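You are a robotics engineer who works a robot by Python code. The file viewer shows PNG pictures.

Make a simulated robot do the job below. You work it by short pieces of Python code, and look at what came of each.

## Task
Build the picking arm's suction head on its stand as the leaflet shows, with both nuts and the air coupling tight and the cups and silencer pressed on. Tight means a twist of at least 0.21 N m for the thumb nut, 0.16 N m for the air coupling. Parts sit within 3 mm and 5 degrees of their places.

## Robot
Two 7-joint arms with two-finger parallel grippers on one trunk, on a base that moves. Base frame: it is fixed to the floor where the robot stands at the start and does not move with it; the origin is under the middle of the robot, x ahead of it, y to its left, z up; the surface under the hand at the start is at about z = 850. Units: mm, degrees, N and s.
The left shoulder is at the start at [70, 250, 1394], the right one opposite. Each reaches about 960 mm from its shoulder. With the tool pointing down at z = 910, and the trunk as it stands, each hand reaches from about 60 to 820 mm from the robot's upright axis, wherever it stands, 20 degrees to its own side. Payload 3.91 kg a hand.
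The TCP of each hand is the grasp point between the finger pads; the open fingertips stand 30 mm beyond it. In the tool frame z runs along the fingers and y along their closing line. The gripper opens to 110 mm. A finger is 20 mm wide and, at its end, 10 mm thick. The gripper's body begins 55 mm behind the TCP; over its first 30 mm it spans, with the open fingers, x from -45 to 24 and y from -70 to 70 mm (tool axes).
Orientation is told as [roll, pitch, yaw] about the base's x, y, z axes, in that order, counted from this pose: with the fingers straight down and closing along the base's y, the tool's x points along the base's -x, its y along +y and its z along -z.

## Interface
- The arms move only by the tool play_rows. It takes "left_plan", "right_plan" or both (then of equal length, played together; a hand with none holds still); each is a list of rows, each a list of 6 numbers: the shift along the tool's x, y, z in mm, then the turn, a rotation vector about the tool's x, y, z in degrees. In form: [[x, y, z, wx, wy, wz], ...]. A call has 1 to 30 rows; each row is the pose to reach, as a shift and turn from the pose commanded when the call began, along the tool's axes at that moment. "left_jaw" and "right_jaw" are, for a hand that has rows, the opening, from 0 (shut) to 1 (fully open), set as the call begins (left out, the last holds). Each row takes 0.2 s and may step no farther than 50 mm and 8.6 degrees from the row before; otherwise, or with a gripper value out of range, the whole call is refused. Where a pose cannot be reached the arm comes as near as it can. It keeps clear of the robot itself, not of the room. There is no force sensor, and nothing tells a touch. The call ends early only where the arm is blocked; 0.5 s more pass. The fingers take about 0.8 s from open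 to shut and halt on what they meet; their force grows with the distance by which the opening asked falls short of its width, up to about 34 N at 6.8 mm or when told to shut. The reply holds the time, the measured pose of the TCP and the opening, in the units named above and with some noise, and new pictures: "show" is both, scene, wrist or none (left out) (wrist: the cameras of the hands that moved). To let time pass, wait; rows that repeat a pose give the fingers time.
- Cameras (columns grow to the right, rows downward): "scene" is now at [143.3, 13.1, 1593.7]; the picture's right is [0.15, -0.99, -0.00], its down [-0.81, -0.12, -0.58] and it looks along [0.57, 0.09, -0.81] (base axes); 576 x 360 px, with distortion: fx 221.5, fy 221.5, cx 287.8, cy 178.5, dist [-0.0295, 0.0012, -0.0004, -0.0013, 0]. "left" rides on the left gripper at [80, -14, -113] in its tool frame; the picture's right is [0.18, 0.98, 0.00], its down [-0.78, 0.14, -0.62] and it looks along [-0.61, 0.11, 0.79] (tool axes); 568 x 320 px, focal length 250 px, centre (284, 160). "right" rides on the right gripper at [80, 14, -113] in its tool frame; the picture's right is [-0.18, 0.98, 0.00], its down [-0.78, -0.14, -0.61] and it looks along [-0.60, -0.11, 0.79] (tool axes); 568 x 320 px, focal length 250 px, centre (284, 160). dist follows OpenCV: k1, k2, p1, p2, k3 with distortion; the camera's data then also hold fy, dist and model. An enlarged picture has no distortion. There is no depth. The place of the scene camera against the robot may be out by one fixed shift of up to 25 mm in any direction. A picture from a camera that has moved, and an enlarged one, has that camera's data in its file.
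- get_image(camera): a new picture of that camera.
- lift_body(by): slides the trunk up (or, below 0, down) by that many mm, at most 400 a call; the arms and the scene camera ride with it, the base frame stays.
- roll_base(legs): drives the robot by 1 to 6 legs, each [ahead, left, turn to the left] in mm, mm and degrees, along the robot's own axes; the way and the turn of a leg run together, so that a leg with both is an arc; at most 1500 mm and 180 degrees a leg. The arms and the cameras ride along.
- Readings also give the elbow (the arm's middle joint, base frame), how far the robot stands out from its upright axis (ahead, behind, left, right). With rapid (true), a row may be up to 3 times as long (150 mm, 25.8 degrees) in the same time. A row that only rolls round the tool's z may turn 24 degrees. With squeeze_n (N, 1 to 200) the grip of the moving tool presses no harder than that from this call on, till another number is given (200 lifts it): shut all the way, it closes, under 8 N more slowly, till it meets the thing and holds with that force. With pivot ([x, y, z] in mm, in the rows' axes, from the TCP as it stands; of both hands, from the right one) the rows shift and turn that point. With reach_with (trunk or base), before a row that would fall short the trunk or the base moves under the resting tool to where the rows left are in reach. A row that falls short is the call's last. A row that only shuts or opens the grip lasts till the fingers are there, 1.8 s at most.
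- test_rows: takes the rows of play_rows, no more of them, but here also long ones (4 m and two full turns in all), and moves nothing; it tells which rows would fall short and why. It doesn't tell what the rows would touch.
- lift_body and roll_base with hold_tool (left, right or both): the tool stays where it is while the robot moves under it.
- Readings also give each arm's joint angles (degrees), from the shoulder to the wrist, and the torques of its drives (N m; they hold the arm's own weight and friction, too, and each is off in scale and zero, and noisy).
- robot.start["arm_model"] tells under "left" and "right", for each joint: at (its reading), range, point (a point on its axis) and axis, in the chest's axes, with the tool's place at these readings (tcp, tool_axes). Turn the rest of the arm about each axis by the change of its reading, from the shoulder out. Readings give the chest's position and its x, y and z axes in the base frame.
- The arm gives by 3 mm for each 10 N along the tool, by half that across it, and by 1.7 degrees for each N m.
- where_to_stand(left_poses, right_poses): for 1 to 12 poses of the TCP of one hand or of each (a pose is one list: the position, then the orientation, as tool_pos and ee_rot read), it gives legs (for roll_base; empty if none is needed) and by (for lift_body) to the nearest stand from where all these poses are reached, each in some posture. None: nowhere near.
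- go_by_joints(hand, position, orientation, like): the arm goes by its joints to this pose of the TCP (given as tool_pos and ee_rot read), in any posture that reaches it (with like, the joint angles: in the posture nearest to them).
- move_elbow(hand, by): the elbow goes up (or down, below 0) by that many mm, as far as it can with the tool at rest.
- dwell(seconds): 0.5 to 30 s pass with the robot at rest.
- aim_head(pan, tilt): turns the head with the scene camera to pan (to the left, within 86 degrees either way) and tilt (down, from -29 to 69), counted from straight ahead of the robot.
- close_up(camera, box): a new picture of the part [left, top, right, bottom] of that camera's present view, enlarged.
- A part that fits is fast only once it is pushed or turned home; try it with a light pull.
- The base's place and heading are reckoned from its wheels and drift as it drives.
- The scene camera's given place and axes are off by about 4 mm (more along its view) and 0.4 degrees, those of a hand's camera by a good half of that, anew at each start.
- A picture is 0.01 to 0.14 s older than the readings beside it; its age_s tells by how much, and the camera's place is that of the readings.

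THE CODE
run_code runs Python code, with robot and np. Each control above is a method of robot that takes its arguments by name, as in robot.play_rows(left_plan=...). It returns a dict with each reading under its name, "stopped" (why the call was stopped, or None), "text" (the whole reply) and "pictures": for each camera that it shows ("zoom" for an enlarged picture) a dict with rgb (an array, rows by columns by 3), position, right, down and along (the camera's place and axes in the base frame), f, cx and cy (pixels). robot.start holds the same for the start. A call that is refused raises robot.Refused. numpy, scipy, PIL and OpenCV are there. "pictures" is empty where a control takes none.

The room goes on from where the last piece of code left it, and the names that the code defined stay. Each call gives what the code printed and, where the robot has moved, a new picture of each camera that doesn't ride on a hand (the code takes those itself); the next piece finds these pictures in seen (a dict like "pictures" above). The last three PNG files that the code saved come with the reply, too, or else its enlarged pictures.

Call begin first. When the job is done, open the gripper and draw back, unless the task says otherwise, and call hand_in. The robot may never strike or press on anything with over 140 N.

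Request:
begin()

```text
The code runs in /workdir/runs/start0.
time: 0.0
left_tool_pos: [553.6, 245.2, 1163.8]
left_ee_rot: [0.0, 0.2, 0.0]
left_width: 110.0
left_joint angles: [79.8, 50.8, -82.8, 109.0, -96.4, 91.3, -122.3]
left_joint torques: [18.1, 4.67, 8.24, -0.53, -0.06, 0.13, 0.16]
left_elbow: [333.4, 547.5, 1346.3]
right_tool_pos: [532.6, -225.5, 1165.3]
right_ee_rot: [0.0, 0.0, -0.1]
right_width: 110.2
right_joint angles: [54.4, 42.3, -50.3, 112.9, -109.7, 111.6, -122.3]
right_joint torques: [12.6, 7.01, 6.2, 1.94, 0.42, 0.35, -0.12]
right_elbow: [329.1, -506.0, 1226.6]
trunk travel left (down, up): [-829.0, 111.0]
robot x, y, heading: [2.2, -0.2, 0.1]
stands out: [608.0, 290.0, 623.0, 592.0]
chest position: [5.8, 0.1, 1394.4]
chest axes: [[1.0, 0.0, -0.0038], [0.0, 1.0, -0.0001], [0.0038, 0.0001, 1.0]]
head pan, tilt: [8.4, 54.3]
at 0 s; pictures: scene
```

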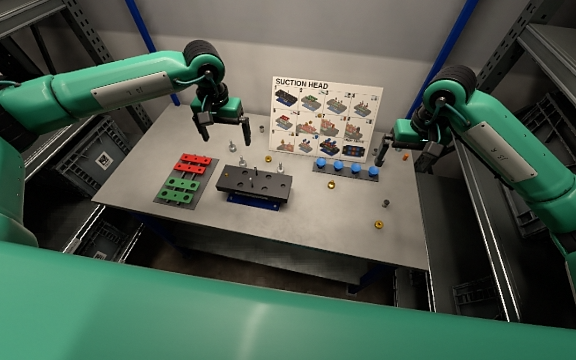

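```python
import numpy as np
from PIL import Image
print(robot.start.keys())
print(robot.start["arm_model"])
r=robot.close_up(camera="scene", box=[262,70,392,170])
print(r['text'])
z=r['pictures']['zoom']; print(z['rgb'].shape, {k:v for k,v in z.items() if k!='rgb'})
Image.fromarray(z['rgb']).save('a.png')
r=robot.close_up(camera="scene", box=[145,120,305,220])
Image.fromarray(r['pictures']['zoom']['rgb']).save('b.png')
r=robot.close_up(camera="scene", box=[270,135,430,235])
Image.fromarray(r['pictures']['zoom']['rgb']).save('c.png')
```

```text
dict_keys(['stopped', 'text', 'time', 'left_tool_pos', 'left_ee_rot', 'left_width', 'left_joint angles', 'left_joint torques', 'left_elbow', 'right_tool_pos', 'right_ee_rot', 'right_width', 'right_joint angles', 'right_joint torques', 'right_elbow', 'trunk travel left (down, up)', 'robot x, y, heading', 'stands out', 'chest position', 'chest axes', 'head pan, tilt', 'pictures', 'arm_model'])
{'left': {'at': [79.82, 50.8, -82.77, 108.96, -96.42, 91.35, -122.29], 'range': [[-66.0, 170.0], [-23.0, 147.0], [-147.0, 147.0], [2.0, 144.0], [-164.0, 164.0], [-115.0, 115.0], [-172.0, 172.0]], 'point': [[64.7, 174.2, 0.6], [64.7, 249.8, 0.6], [139.3, 342.8, -12.5], [329.2, 547.2, -43.3], [409.3, 457.8, -42.2], [543.8, 245.3, -35.4], [544.2, 245.3, -90.4]], 'axis': [[0.0, -1.0, -0.0001], [0.173, -0.0001, 0.9849], [-0.6225, -0.775, 0.1092], [-0.0755, -0.0794, -0.994], [-0.5345, 0.8448, -0.0269], [0.845, 0.5348, 0.0056], [-0.0065, -0.0001, 1.0]], 'slides': [False, False, False, False, False, False, False], 'tcp': [545.1, 245.3, -225.4], 'tool_axes': [[-1.0, -0.0007, -0.0065], [-0.0007, 1.0, 0.0001], [0.0065, 0.0001, -1.0]]}, 'right': {'at': [54.41, 42.26, -50.25, 112.93, -109.74, 111.6, -122.29], 'range': [[-66.0, 170.0], [-23.0, 147.0], [-147.0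, 147.0], [2.0, 144.0], [-164.0, 164.0], [-115.0, 115.0], [-172.0, 172.0]], 'point': [[64.7, -174.6, 0.6], [64.7, -250.2, 0.5], [137.1, -330.9, -50.9], [321.9, -507.8, -166.4], [397.7, -422.7, -128.6], [522.0, -224.9, -35.1], [522.3, -224.9, -90.1]], 'axis': [[0.0, -1.0, -0.0001], [-0.5789, 0.0001, -0.8154], [0.6035, -0.6724, -0.4286], [0.0945, -0.4734, 0.8758], [0.494, 0.7861, 0.3716], [-0.8454, 0.534, -0.0058], [0.0068, 0.0, -1.0]], 'slides': [False, False, False, False, False, False, False], 'tcp': [523.3, -224.9, -225.1], 'tool_axes': [[-1.0, -0.0002, -0.0068], [-0.0002, 1.0, 0.0], [0.0068, 0.0, -1.0]]}}
3.53 times; it has an f, cx and cy of its own
(358, 576, 3) {'position': array([ 143.3,   13.1, 1593.7]), 'right': array([ 1.464e-01, -9.892e-01, -4.000e-04]), 'down': array([-0.8052, -0.1189, -0.581 ]), 'along': array([ 0.5747,  0.0854, -0.8139]), 'f': 781.4, 'cx': 146.9, 'cy': 388.3, 'age_s': 0.04}
at 0 s; pictures: a.png, b.png, c.png
```

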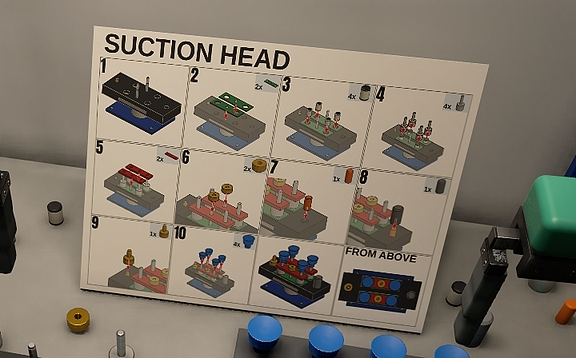

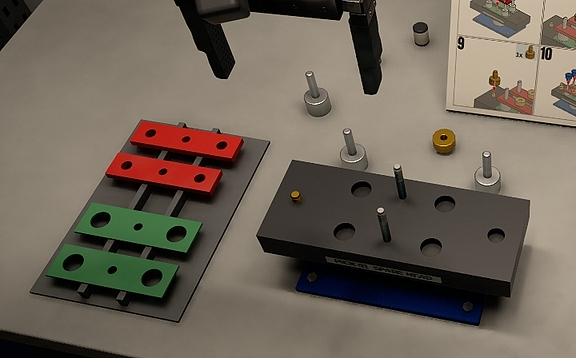

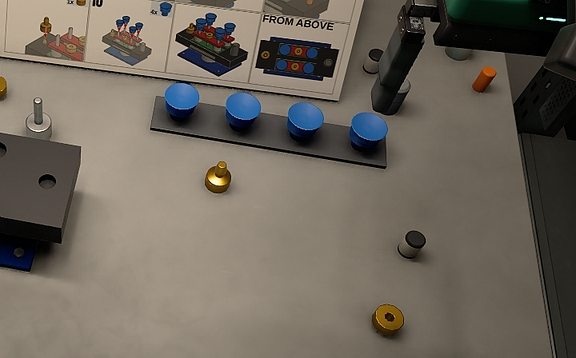

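```python
def zoom(cam, box, name, up=2):
    r=robot.close_up(camera=cam, box=list(box))
    z=r['pictures']['zoom']
    im=Image.fromarray(z['rgb'])
    if up!=1: im=im.resize((im.width*up,im.height*up),Image.LANCZOS)
    im.save(name)
    return z
zoom('scene',[268,80,332,120],'a.png')
zoom('scene',[322,85,386,125],'b.png')
zoom('scene',[268,108,332,148],'c.png')
```

```text
at 0 s; pictures: a.png, b.png, c.png
```

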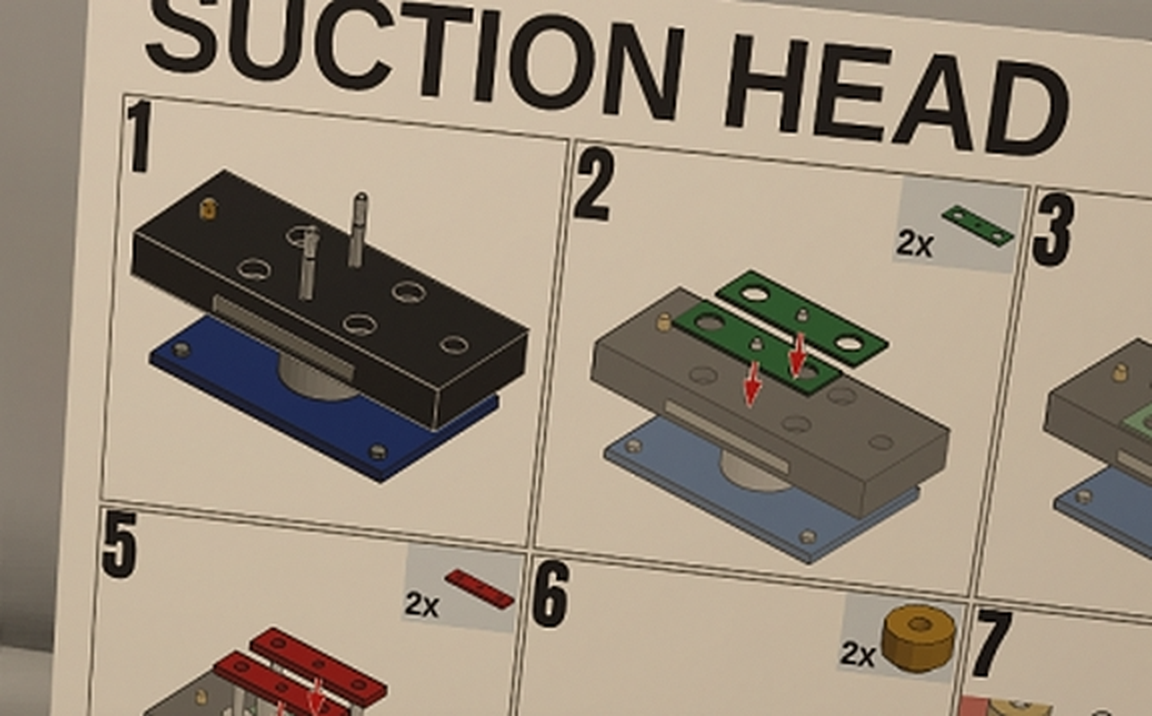

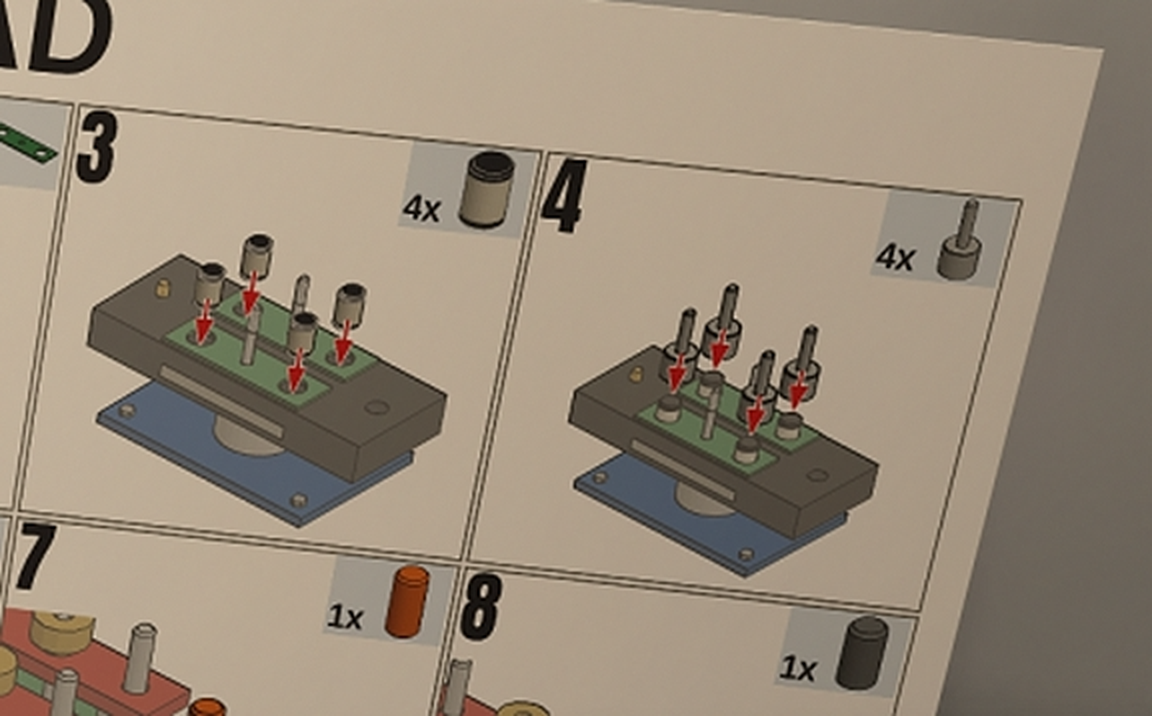

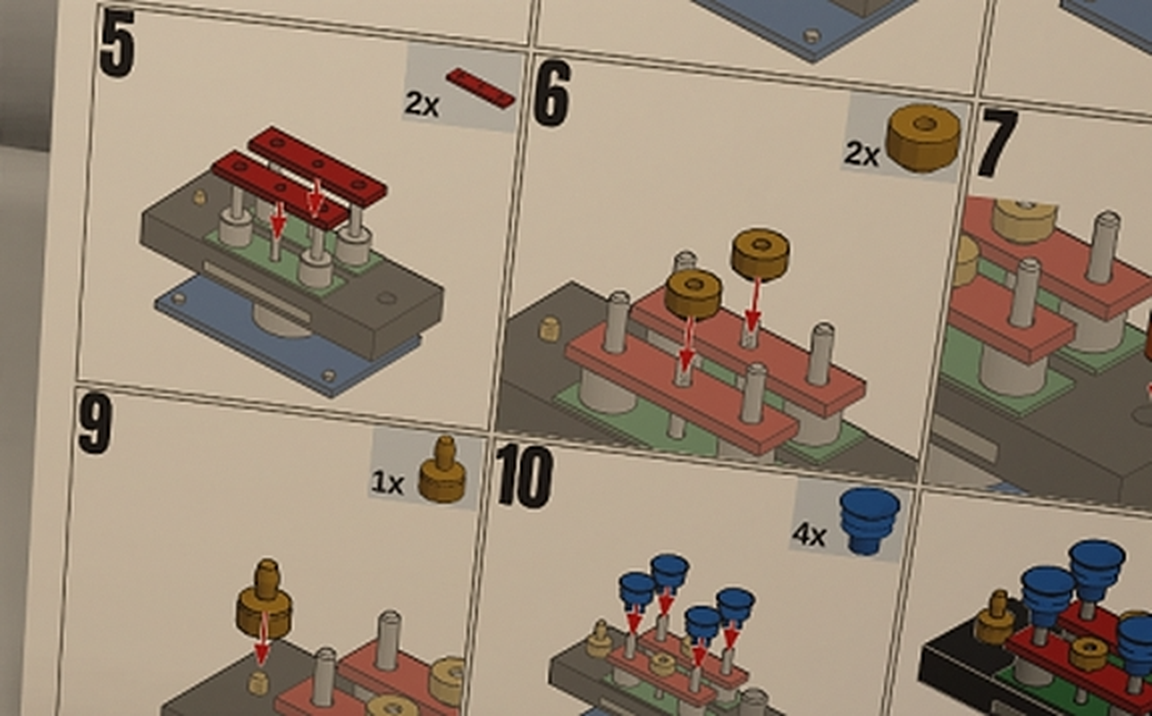

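```python
zoom('scene',[315,110,379,150],'a.png')
zoom('scene',[268,125,332,165],'b.png')
zoom('scene',[315,128,379,168],'c.png')
```

```text
at 0 s; pictures: a.png, b.png, c.png
```

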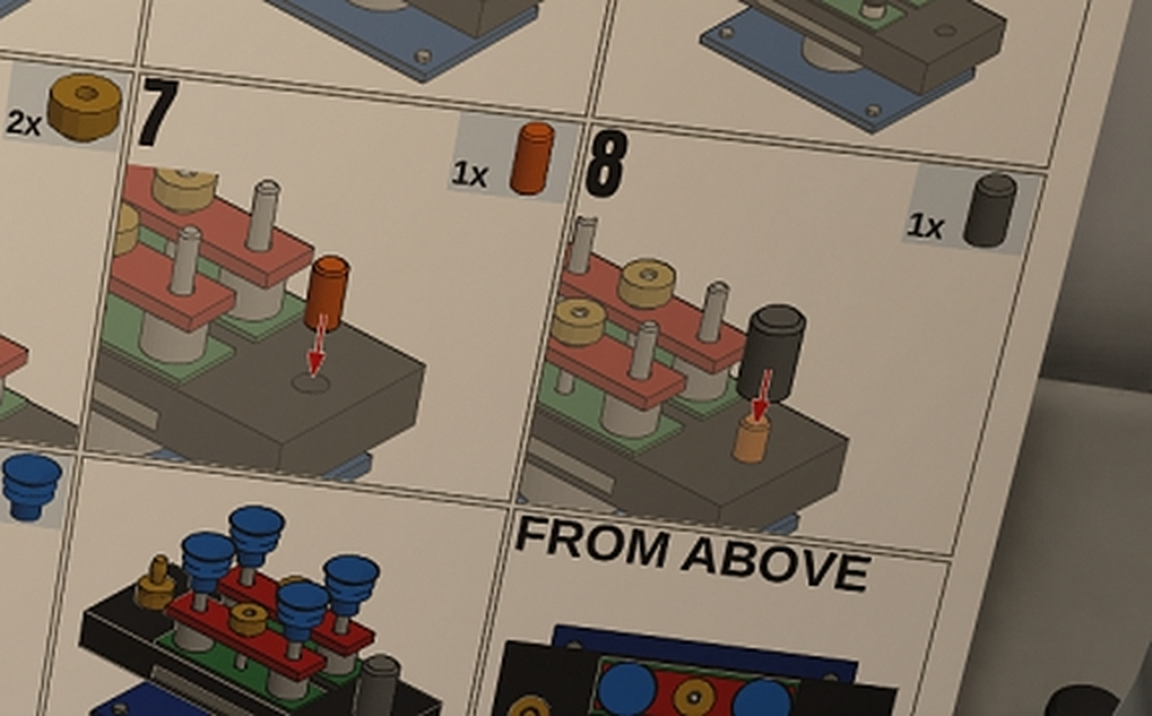

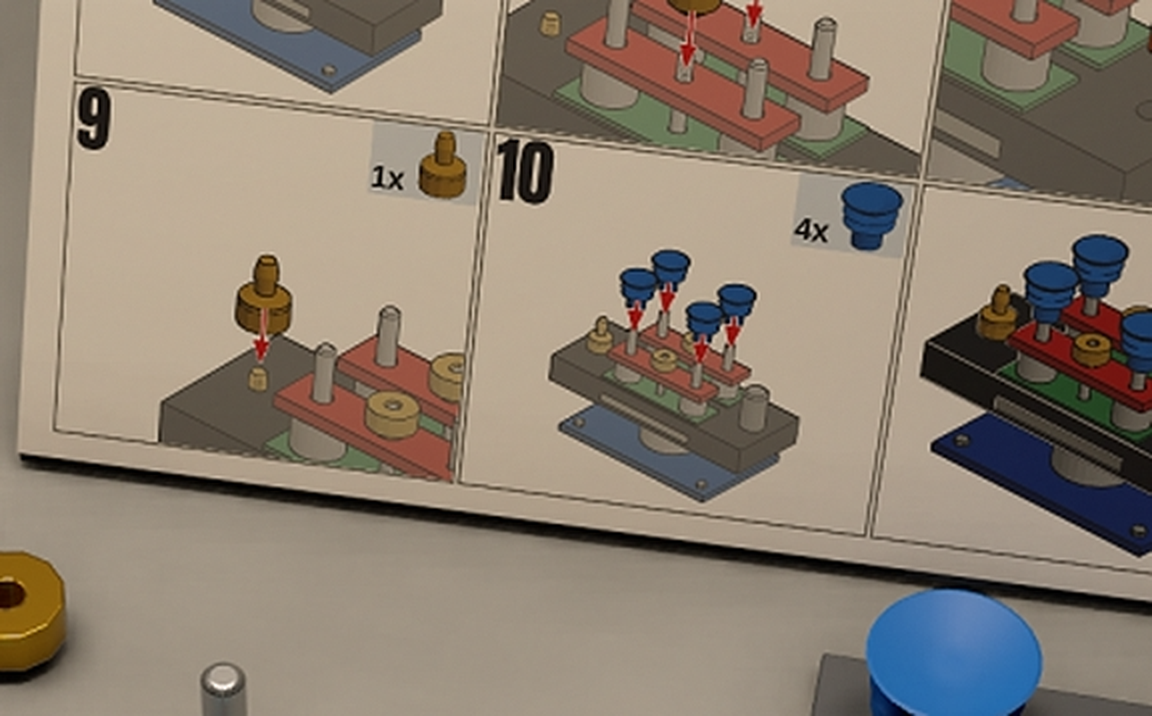

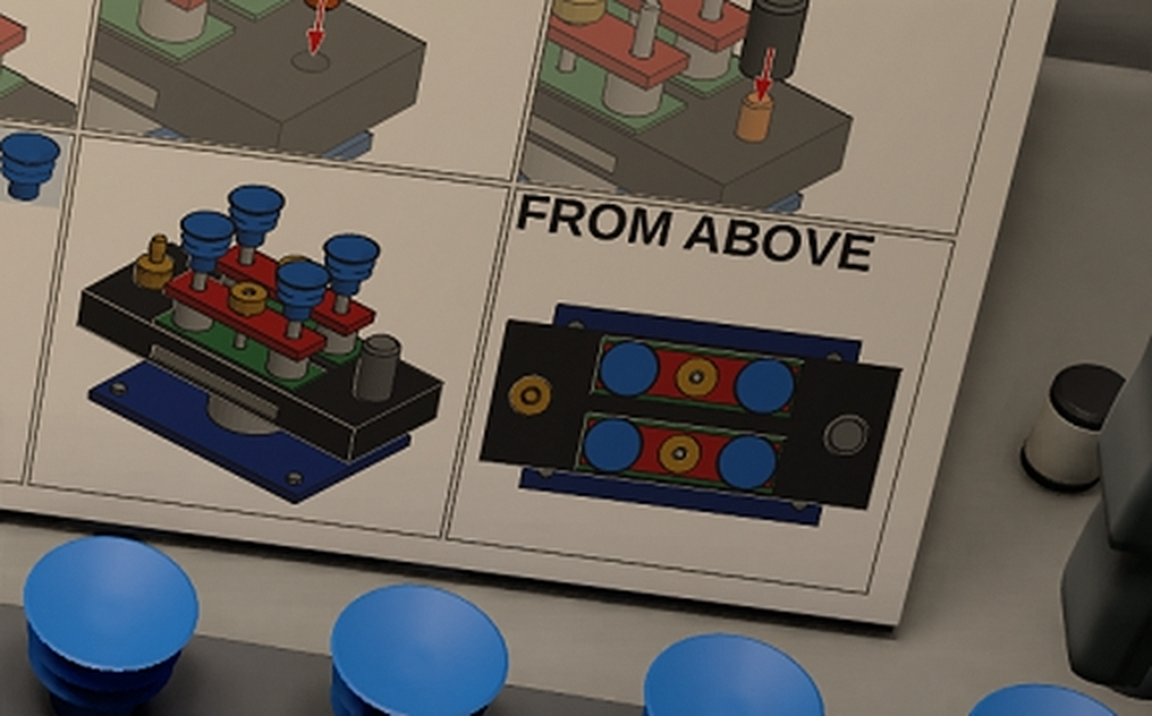

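```python
import time
def save(p,name,up=2):
    im=Image.fromarray(p['rgb'])
    if up!=1: im=im.resize((int(im.width*up),int(im.height*up)),Image.LANCZOS)
    im.save(name)
for c,n in (('left','a.png'),('right','b.png'),('scene','c.png')):
    r=robot.get_image(camera=c); p=r['pictures'][c]; save(p,n)
    print({k:v for k,v in p.items() if k!='rgb'})
print(r['text'])
```

```text
{'position': array([ 473.3,  230. , 1276.9]), 'right': array([-1.799e-01,  9.837e-01, -5.000e-04]), 'down': array([0.7765, 0.1424, 0.6139]), 'along': array([ 0.604 ,  0.1101, -0.7894]), 'f': 249.7, 'cx': 284.0, 'cy': 160.0, 'age_s': 0.024}
{'position': array([ 453.5, -211.3, 1275.9]), 'right': array([ 1.788e-01,  9.839e-01, -6.000e-04]), 'down': array([ 0.7762, -0.1406,  0.6147]), 'along': array([ 0.6047, -0.1103, -0.7888]), 'f': 249.7, 'cx': 284.0, 'cy': 160.0, 'age_s': 0.028}
{'position': array([ 143.3,   13.1, 1593.7]), 'right': array([ 1.464e-01, -9.892e-01, -4.000e-04]), 'down': array([-0.8052, -0.1189, -0.581 ]), 'along': array([ 0.5747,  0.0854, -0.8139]), 'f': 221.5, 'cx': 287.8, 'cy': 178.5, 'fy': 221.5, 'dist': array([-0.0295,  0.0012, -0.0004, -0.0013,  0.    ]), 'model': 'radial', 'age_s': 0.04}
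taken
at 0 s; pictures: a.png, b.png, c.png
```

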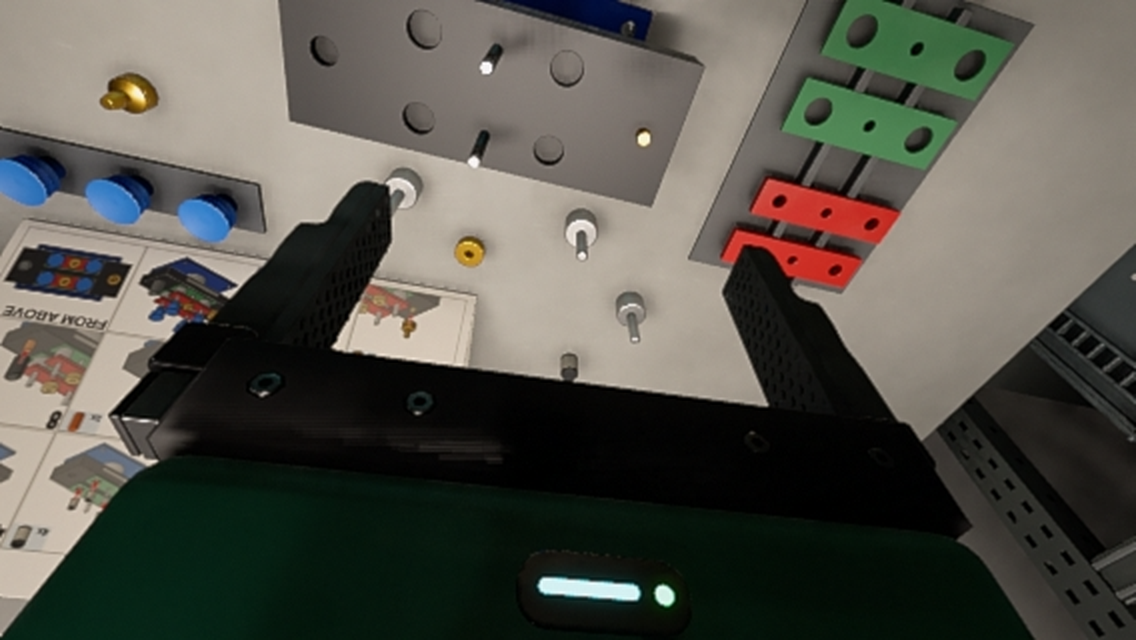

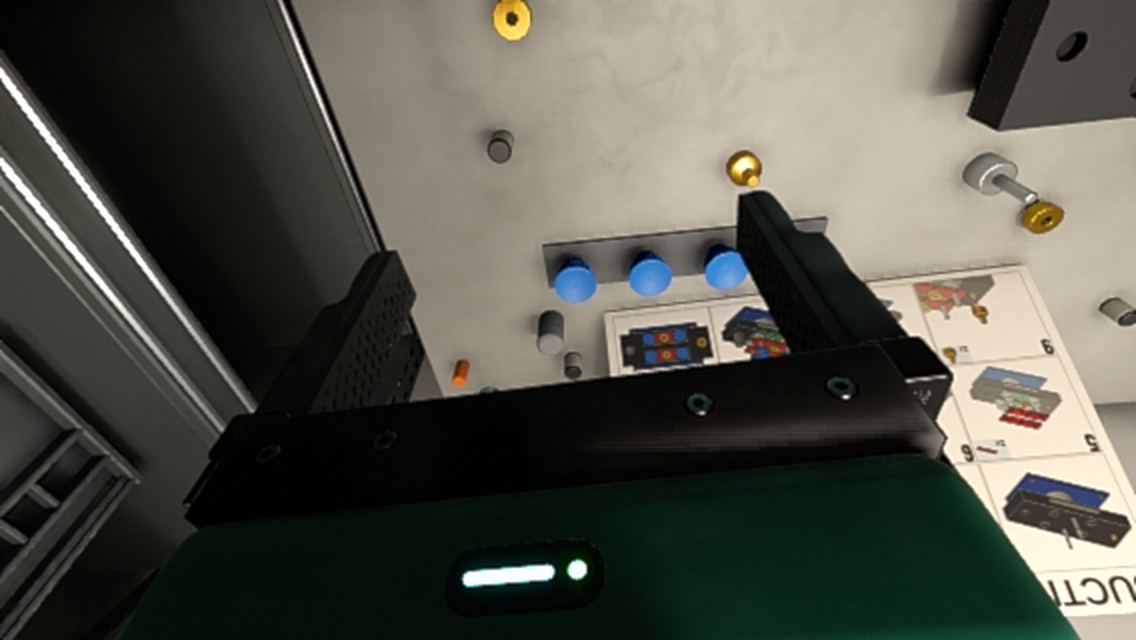

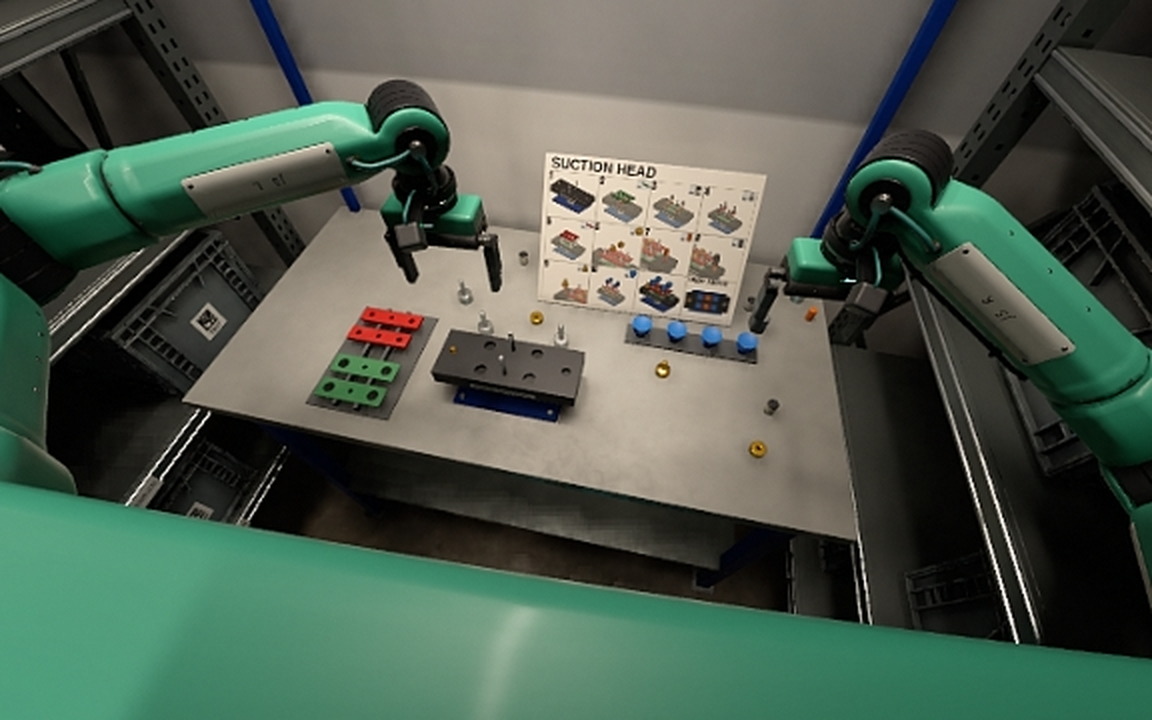

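```python
import cv2
from scipy.spatial.transform import Rotation as Rot
np.set_printoptions(precision=2,suppress=True,linewidth=150)
R0=np.diag([-1.,1.,-1.])
def rpy2R(e): return Rot.from_euler('xyz',e,degrees=True).as_matrix()@R0
def R2rpy(R): return Rot.from_matrix(R@R0.T).as_euler('xyz',degrees=True)
def ray(p,u,v):
    x=(u-p['cx'])/p['f']; y=(v-p['cy'])/p.get('fy',p['f'])
    if 'dist' in p:
        K=np.array([[p['f'],0,p['cx']],[0,p['fy'],p['cy']],[0,0,1]])
        x,y=cv2.undistortPoints(np.array([[[u,v]]],float),K,np.array(p['dist']))[0,0]
    d=x*p['right']+y*p['down']+p['along']
    return d/np.linalg.norm(d)
def onz(p,u,v,z):
    d=ray(p,u,v); o=p['position']
    return o+d*(z-o[2])/d[2]
def proj(p,X):
    X=np.asarray(X,float); d=X-p['position']
    x=d@p['right']/(d@p['along']); y=d@p['down']/(d@p['along'])
    if 'dist' in p:
        k1,k2,p1,p2,k3=p['dist']; r2=x*x+y*y; s=1+k1*r2+k2*r2*r2
        x,y=x*s+2*p1*x*y+p2*(r2+2*x*x), y*s+p1*(r2+2*y*y)+2*p2*x*y
    return np.stack([p['cx']+p['f']*x,p['cy']+p.get('fy',p['f'])*y],-1)
def tri(obs):
    A=np.zeros((3,3));b=np.zeros(3)
    for p,u,v in obs:
        d=ray(p,u,v); M=np.eye(3)-np.outer(d,d); A+=M; b+=M@p['position']
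    X=np.linalg.solve(A,b)
    return X
sc=robot.get_image(camera='scene')['pictures']['scene']
pl=robot.get_image(camera='left')['pictures']['left']
pr=robot.get_image(camera='right')['pictures']['right']
for n,(u,v) in dict(stem1=(465,299),stem2=(485,330),stem3=(561,342),nut1=(537,320),nut2=(758,451),fil1=(524,262),fil2=(771,410),fil3=(750,307),coup=(662,372),orange=(809,318),stem4=(797,300),cup1=(641,334),cup4=(745,352),g1=(351,394),g2=(366,371),r1=(379,339),r2=(391,322),tc1=(183,402),tc2=(858,540),tc3=(340,209),leafL=(538,301),leafR=(731,326)).items():
    print(n,onz(sc,u/2,v/2,850))
print('studtop',tri([(sc,501/2,357/2),(pl,487/2,67/2)]),tri([(sc,511/2,336/2),(pl,474/2,160/2)]))
print('hole',tri([(sc,566/2,370/2),(pl,324/2,50/2),(pr,1072/2,46/2)]))
print('nut',tri([(sc,537/2,317/2),(pl,469/2,253/2),(pr,1043/2,218/2)]))
print('leaf top', tri([(sc,546/2,153/2),(pr,1136/2,612/2)]))
```

```text
stem1 [792.27 364.21 850.  ]
stem2 [710.68 295.   850.  ]
stem3 [702.46 127.36 850.  ]
nut1 [754.71 189.49 850.  ]
nut2 [ 510.45 -264.88  850.  ]
fil1 [931.68 257.24 850.  ]
fil2 [ 599.76 -297.13  850.  ]
fil3 [ 863.09 -278.24  850.  ]
coup [657.11 -86.76 850.  ]
orange [ 849.57 -407.02  850.  ]
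stem4 [ 901.44 -388.04  850.  ]
cup1 [748.86 -38.75 850.  ]
cup4 [ 732.83 -257.43  850.  ]
g1 [515.97 513.04 850.  ]
g2 [571.74 506.29 850.  ]
r1 [653.75 512.99 850.  ]
r2 [702.56 505.73 850.  ]
tc1 [448.28 836.51 850.  ]
tc2 [ 375.46 -414.23  850.  ]
tc3 [1067.6   803.35  850.  ]
leafL [810.35 198.32 850.  ]
leafR [ 800.11 -232.2   850.  ]
studtop [ 534.86  197.07 1008.98] [586.64 193.22 998.85]
hole [565.91  90.54 931.65]
nut [736.55 181.47 863.15]
leaf top [1023.94  207.32 1081.78]
at 0 s; pictures: none, as the robot has not moved
```

```python
L=[];P=[]
for i in range(8):
    r=robot.dwell(seconds=0.5)
    L.append(list(r['left_tool_pos'])+list(r['left_ee_rot'])+list(r['right_tool_pos'])+list(r['right_ee_rot']))
    q=robot.get_image(camera='left'); p=q['pictures']['left']; P.append(np.r_[p['position'],p['along']*100])
L=np.array(L);print(L);print(L.mean(0),L.std(0)); print(np.array(P))
print(r['text']); print(q.keys())
```

```text
[[ 554.   245.3 1163.9    0.     0.2    0.1  533.  -225.4 1165.4    0.     0.1   -0.1]
 [ 553.9  245.3 1163.9    0.     0.2    0.   532.9 -225.5 1165.4    0.     0.1   -0.1]
 [ 553.9  245.2 1163.9    0.     0.2    0.   532.9 -225.5 1165.4    0.     0.1   -0.1]
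 [ 553.9  245.2 1163.9    0.     0.2    0.   532.9 -225.5 1165.4    0.     0.1   -0.1]
 [ 553.9  245.3 1163.9    0.     0.2    0.   532.9 -225.5 1165.4    0.     0.1   -0.1]
 [ 553.9  245.3 1163.9    0.     0.2    0.   532.9 -225.5 1165.4    0.     0.1   -0.1]
 [ 553.9  245.3 1163.9    0.     0.2    0.   532.9 -225.5 1165.4    0.     0.1   -0.1]
 [ 553.9  245.3 1163.9    0.     0.2    0.   532.9 -225.5 1165.4    0.     0.1   -0.1]]
[ 553.91  245.27 1163.9     0.      0.2     0.01  532.91 -225.49 1165.4     0.      0.1    -0.1 ] [0.03 0.04 0.   0.   0.   0.03 0.03 0.03 0.   0.   0.   0.  ]
[[ 474.    232.1  1277.2    60.25   11.19  -79.03]
 [ 473.9   232.   1277.1    60.26   11.19  -79.02]
 [ 473.9   232.   1277.1    60.26   11.19  -79.02]
 [ 473.9   232.   1277.1    60.26   11.19  -79.03]
 [ 473.9   232.   1277.1    60.26   11.19  -79.02]
 [ 473.9   232.   1277.1    60.26   11.19  -79.02]
 [ 473.9   232.   1277.1    60.26   11.2   -79.02]
 [ 473.9   232.   1277.1    60.26   11.19  -79.02]]
time: 4.1
left_tool_pos: [553.9, 245.3, 1163.9]
left_ee_rot: [0.0, 0.2, 0.0]
left_width: 110.0
left_joint angles: [79.8, 50.8, -82.8, 108.9, -96.4, 91.4, -122.3]
left_joint torques: [18.09, 4.67, 8.21, -0.55, -0.09, 0.09, 0.15]
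left_elbow: [331.3, 545.8, 1350.3]
right_tool_pos: [532.9, -225.5, 1165.4]
right_ee_rot: [0.0, 0.1, -0.1]
right_width: 110.2
right_joint angles: [54.5, 42.2, -50.3, 112.8, -109.7, 111.7, -122.3]
right_joint torques: [13.05, 5.95, 6.23, 1.93, 0.32, 0.23, -0.23]
right_elbow: [327.1, -507.1, 1224.9]
trunk travel left (down, up): [-829.0, 111.0]
robot x, y, heading: [2.2, -0.2, 0.1]
stands out: [608.0, 290.0, 623.0, 592.0]
chest position: [5.9, 0.1, 1394.4]
chest axes: [[1.0, 0.0, -0.0038], [0.0, 1.0, -0.0001], [0.0038, 0.0001, 1.0]]
head pan, tilt: [8.4, 54.3]
dict_keys(['stopped', 'text', 'taken', 'pictures'])
at 4 s; pictures: scene
```

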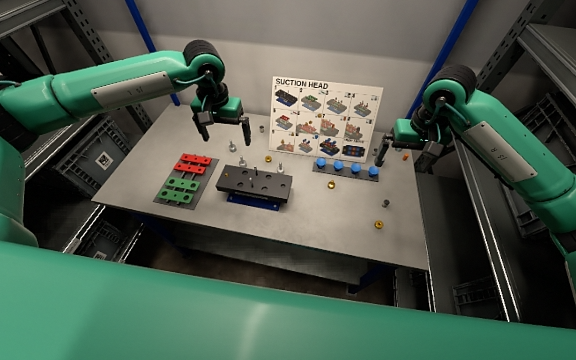

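```python
S={'last':robot.dwell(seconds=0.5)}
def meas(h,r=None):
    r=r or S['last']; return np.array(r[h+'_tool_pos'],float), rpy2R(r[h+'_ee_rot'])
cmd={h:meas(h) for h in ('left','right')}
def asR(o):
    o=np.asarray(o,float)
    return o if o.shape==(3,3) else rpy2R(o)
def rows_for(h,poses):
    p0,Rc=cmd[h]
    return [list(map(float,np.r_[Rc.T@(np.asarray(p)-p0),Rot.from_matrix(Rc.T@R).as_rotvec(degrees=True)])) for p,R in poses]
def play(h,poses,jaw=None,sq=None,quiet=False,**kw):
    a={h+'_plan':rows_for(h,poses)}
    if jaw is not None: a[h+'_jaw']=float(np.clip(jaw/110.,0,1))
    if sq is not None: a['squeeze_n']=sq
    r=robot.play_rows(**a,**kw); S['last']=r
    cmd[h]=(np.array(poses[-1][0],float),poses[-1][1])
    if r['stopped']:
        print('STOPPED',r['stopped']); print(r['text']); cmd[h]=meas(h); 
    return r
def interp(p0,Ra,p1,Rb,step,astep,ease=True):
    rv=Rot.from_matrix(Ra.T@Rb).as_rotvec()
    n=int(max(1,np.ceil(np.linalg.norm(p1-p0)/step),np.ceil(np.degrees(np.linalg.norm(rv))/astep)))
    ts=np.arange(1,n+1)/n
    return [(p0+(p1-p0)*t,Ra@Rot.from_rotvec(rv*t).as_matrix()) for t in ts]
def err(h):
    p,R=meas(h); return p-cmd[h][0], Rot.from_matrix(R@cmd[h][1].T).as_rotvec(degrees=True)
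def st(h):
    r=S['last']; e=err(h)
    print(h,'t',r['time'],'pos',r[h+'_tool_pos'],'rot',r[h+'_ee_rot'],'w',r[h+'_width'],'err',e[0],e[1],'q',r[h+'_joint angles'])
class Stop(Exception): pass
def move(h,pos=None,ori=None,step=30,astep=7,jaw=None,sq=None,hold=0,v=True,**kw):
    p0,Ra=cmd[h]
    p1=p0 if pos is None else np.array(pos,float); Rb=Ra if ori is None else asR(ori)
    ps=interp(p0,Ra,p1,Rb,step,astep); ps+= [ps[-1]]*hold
    for i in range(0,len(ps),30):
        r=play(h,ps[i:i+30],jaw=jaw,sq=sq,**kw)
        if r['stopped']: st(h); raise Stop(r['stopped'])
    if v: st(h)
    return r
def rel(h,d,**kw): return move(h,cmd[h][0]+np.array(d,float),**kw)
def pic(c):
    p=robot.get_image(camera=c)['pictures'][c]; return p
def cu(c,box):
    return robot.close_up(camera=c,box=[float(b) for b in box])['pictures']['zoom']
move('left',[520,200,1164],[0,0,0])
move('right',[620,-300,1165],[0,0,0])
save(pic('left'),'a.png');save(pic('right'),'b.png')
print(S['last']['text'])
```

```text
left t 6.1 pos [519.5, 199.7, 1165.5] rot [0.0, 0.2, 0.0] w 110.0 err [-0.5 -0.3  1.5] [0.  0.2 0. ] q [79.5, 47.4, -82.8, 114.8, -96.8, 92.4, -113.2]
STOPPED stopped in row 3 (right hand): the arm was blocked; the commanded pose is now the measured one
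time: 7.9
left_tool_pos: [519.9, 199.3, 1165.5]
left_ee_rot: [0.0, 0.2, 0.0]
left_width: 110.0
left_joint angles: [79.6, 47.4, -82.7, 114.7, -96.7, 92.5, -113.2]
left_joint torques: [18.28, 4.97, 8.11, -0.16, -0.07, 0.14, 0.15]
left_elbow: [348.4, 532.0, 1345.9]
right_tool_pos: [552.8, -241.4, 1161.4]
right_ee_rot: [0.0, 0.5, 0.1]
right_width: 110.2
right_joint angles: [56.6, 43.7, -52.2, 108.9, -108.8, 109.3, -126.0]
right_joint torques: [13.31, 5.68, 6.58, 2.28, 0.21, 0.42, -0.08]
right_elbow: [327.9, -514.1, 1242.8]
right joints allow a turn about the tool's z of: [300.0, -40.0]
trunk travel left (down, up): [-829.0, 111.0]
robot x, y, heading: [2.3, -0.4, 0.1]
stands out: [609.0, 290.0, 603.0, 600.0]
chest position: [5.2, -1.4, 1392.7]
chest axes: [[1.0, 0.0, -0.0038], [0.0, 1.0, 0.0], [0.0038, 0.0, 1.0]]
head pan, tilt: [8.4, 54.3]
stopped in row 3 (right hand): the arm was blocked; the commanded pose is now the measured one
right t 7.9 pos [552.8, -241.4, 1161.4] rot [0.0, 0.5, 0.1] w 110.2 err [0. 0. 0.] [0. 0. 0.] q [56.6, 43.7, -52.2, 108.9, -108.8, 109.3, -126.0]
Traceback (most recent call last):
  File "code7", line 47, in <module>
    move('right',[620,-300,1165],[0,0,0])
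    ~~~~^^^^^^^^^^^^^^^^^^^^^^^^^^^^^^^^^
  File "code7", line 38, in move
    if r['stopped']: st(h); raise Stop(r['stopped'])
                            ^^^^^^^^^^^^^^^^^^^^^^^^
Stop: stopped in row 3 (right hand): the arm was blocked; the commanded pose is now the measured one
at 8 s; pictures: scene
```

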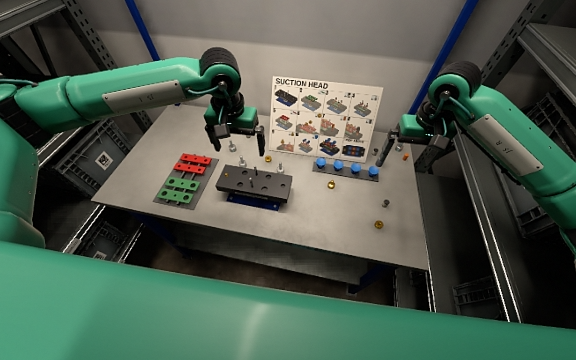

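```python
r=robot.aim_head(pan=-60,tilt=35); pR=r['pictures']['scene']; save(pR,'a.png')
r=robot.aim_head(pan=60,tilt=35); pL=r['pictures']['scene']; save(pL,'b.png')
r=robot.aim_head(pan=0,tilt=25); pF=r['pictures']['scene']; save(pF,'c.png'); S['last']=r
print(r['text'])
```

```text
time: 13.8
left_tool_pos: [519.9, 199.4, 1165.6]
left_ee_rot: [0.0, 0.2, 0.0]
left_width: 110.0
left_joint angles: [79.6, 47.4, -82.7, 114.7, -96.6, 92.5, -113.2]
left_joint torques: [17.97, 4.67, 8.09, -0.42, -0.07, 0.11, 0.16]
left_elbow: [348.4, 532.0, 1345.9]
right_tool_pos: [552.8, -241.4, 1161.5]
right_ee_rot: [-0.1, 0.5, 0.1]
right_width: 110.2
right_joint angles: [56.7, 43.7, -52.2, 108.9, -108.8, 109.3, -126.0]
right_joint torques: [12.79, 6.33, 6.74, 0.61, 0.33, 0.39, -0.22]
right_elbow: [327.9, -514.1, 1242.8]
trunk travel left (down, up): [-829.0, 111.0]
robot x, y, heading: [2.2, -0.2, 0.1]
stands out: [609.0, 290.0, 603.0, 600.0]
chest position: [5.1, -1.2, 1392.6]
chest axes: [[1.0, 0.0, -0.0039], [0.0, 1.0, 0.0], [0.0039, 0.0, 1.0]]
head pan, tilt: [-0.1, 24.9]
at 14 s; pictures: scene, a.png, b.png, c.png
```

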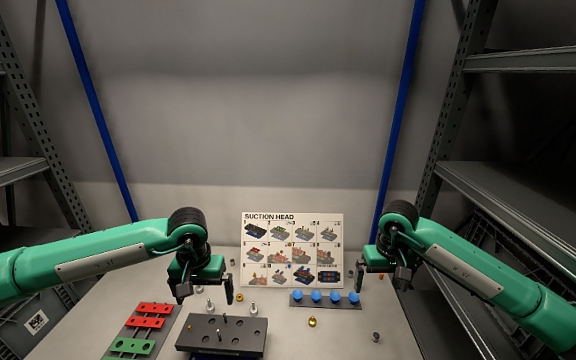

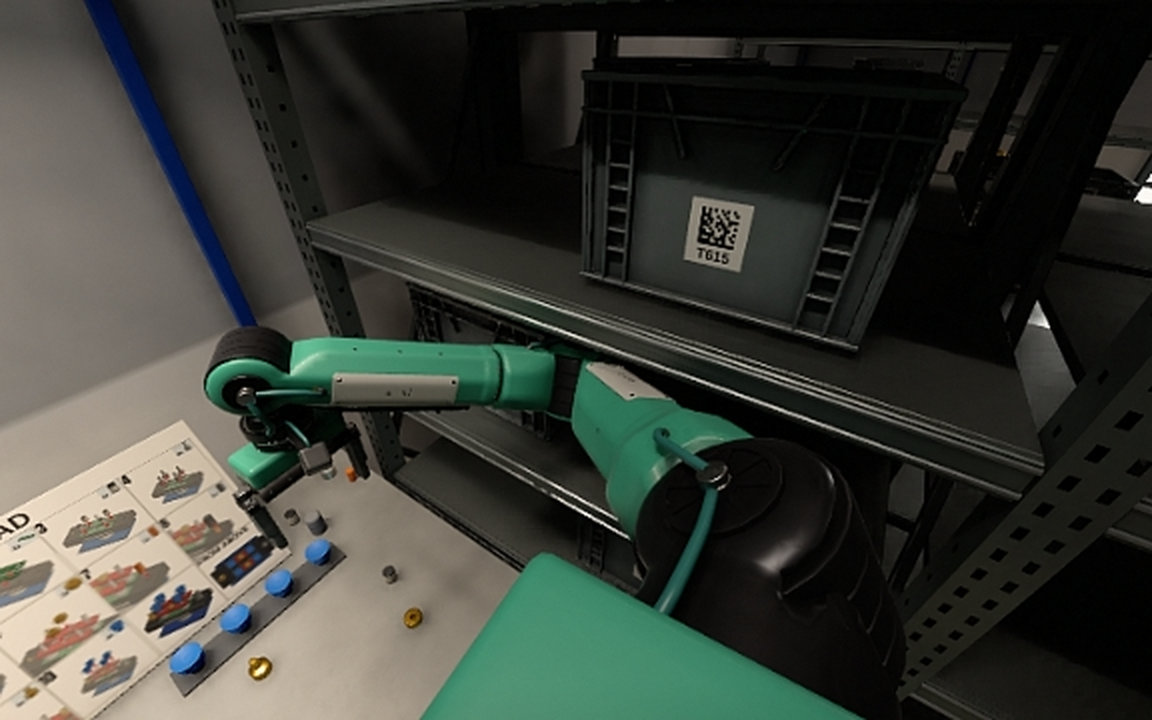

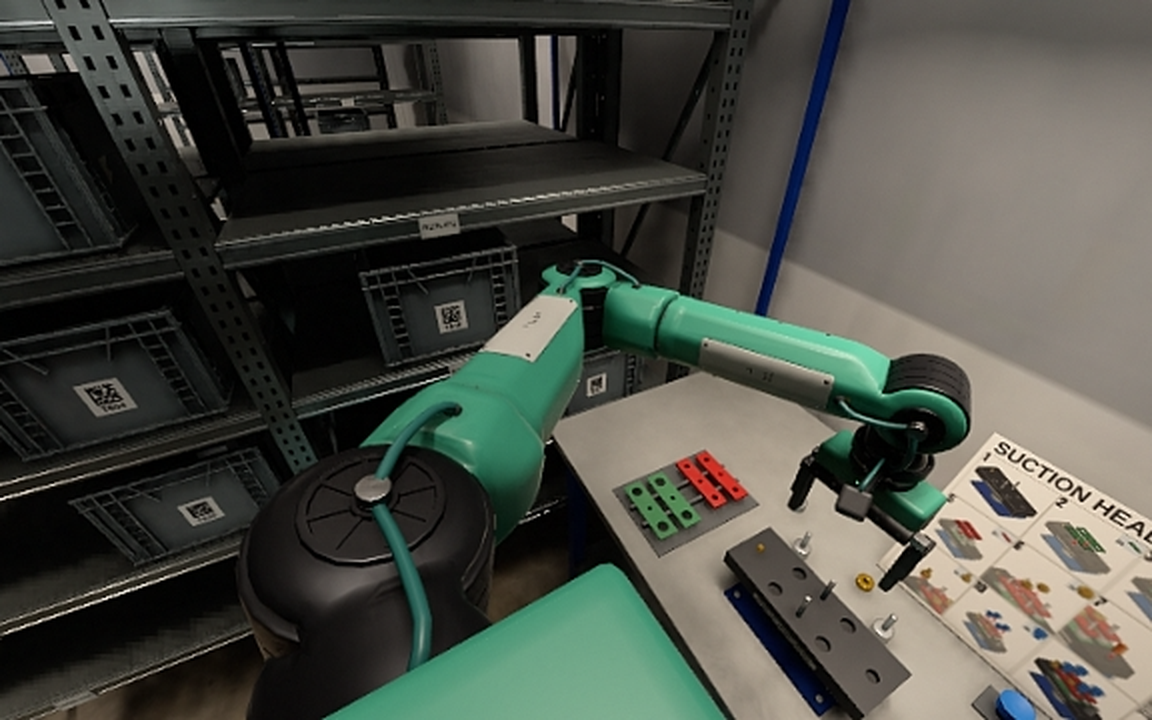

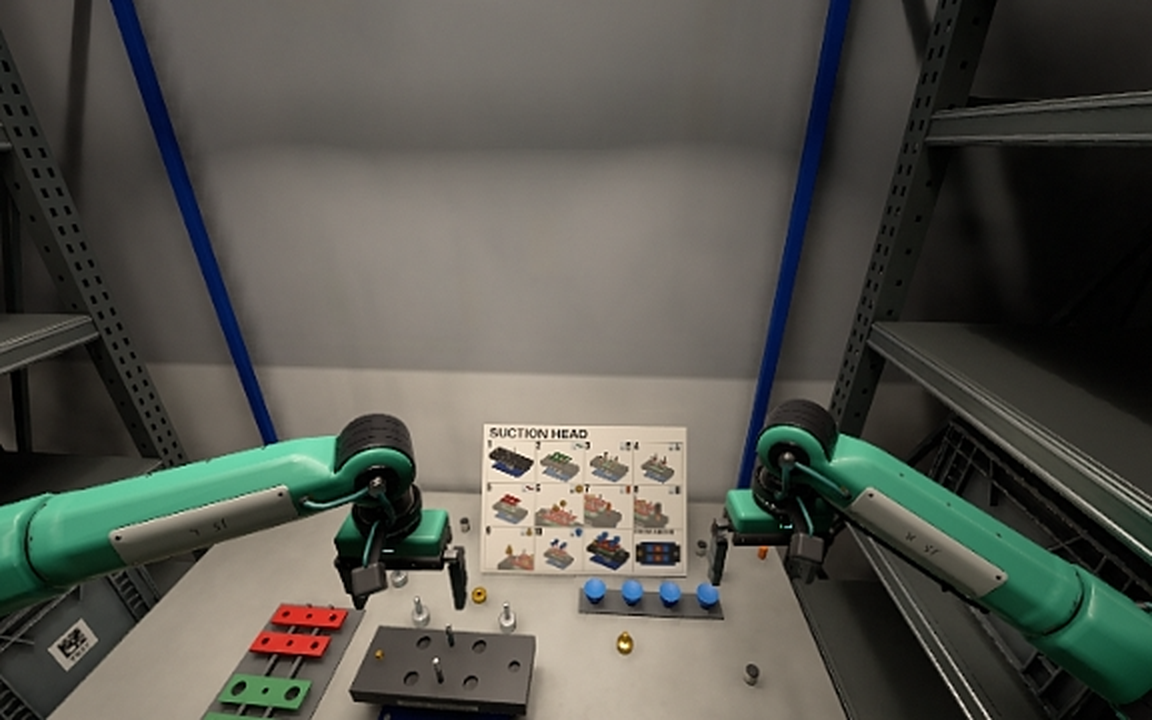

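```python
r=robot.roll_base(legs=[[0,130,0]]); print(r['text']); pF2=r['pictures']['scene']; save(pF2,'c.png')
r=robot.aim_head(pan=-60,tilt=35); pR2=r['pictures']['scene']; save(pR2,'a.png')
r=robot.aim_head(pan=60,tilt=35); pL2=r['pictures']['scene']; save(pL2,'b.png'); S['last']=r
cmd={h:meas(h) for h in ('left','right')}
```

```text
time: 15.7
left_tool_pos: [519.5, 331.8, 1166.3]
left_ee_rot: [0.0, 0.1, 0.2]
left_width: 110.0
left_joint angles: [79.6, 47.4, -82.7, 114.7, -96.6, 92.5, -113.2]
left_joint torques: [17.79, 4.06, 7.78, -0.43, -0.07, 0.18, 0.18]
left_elbow: [347.8, 663.2, 1344.0]
right_tool_pos: [552.8, -107.8, 1161.8]
right_ee_rot: [0.0, 0.4, 0.3]
right_width: 110.2
right_joint angles: [56.7, 43.7, -52.2, 108.9, -108.8, 109.3, -126.0]
right_joint torques: [13.54, 6.61, 6.67, 1.51, 0.45, 0.28, -0.25]
right_elbow: [329.2, -383.8, 1241.6]
trunk travel left (down, up): [-828.0, 112.0]
robot x, y, heading: [-2.9, 129.4, 0.1]
stands out: [609.0, 290.0, 603.0, 601.0]
chest position: [4.6, 131.2, 1392.2]
chest axes: [[1.0, 0.0034, -0.0039], [-0.0034, 1.0, 0.0003], [0.0039, -0.0003, 1.0]]
head pan, tilt: [-0.1, 24.9]
at 20 s; pictures: scene, c.png, a.png, b.png
```

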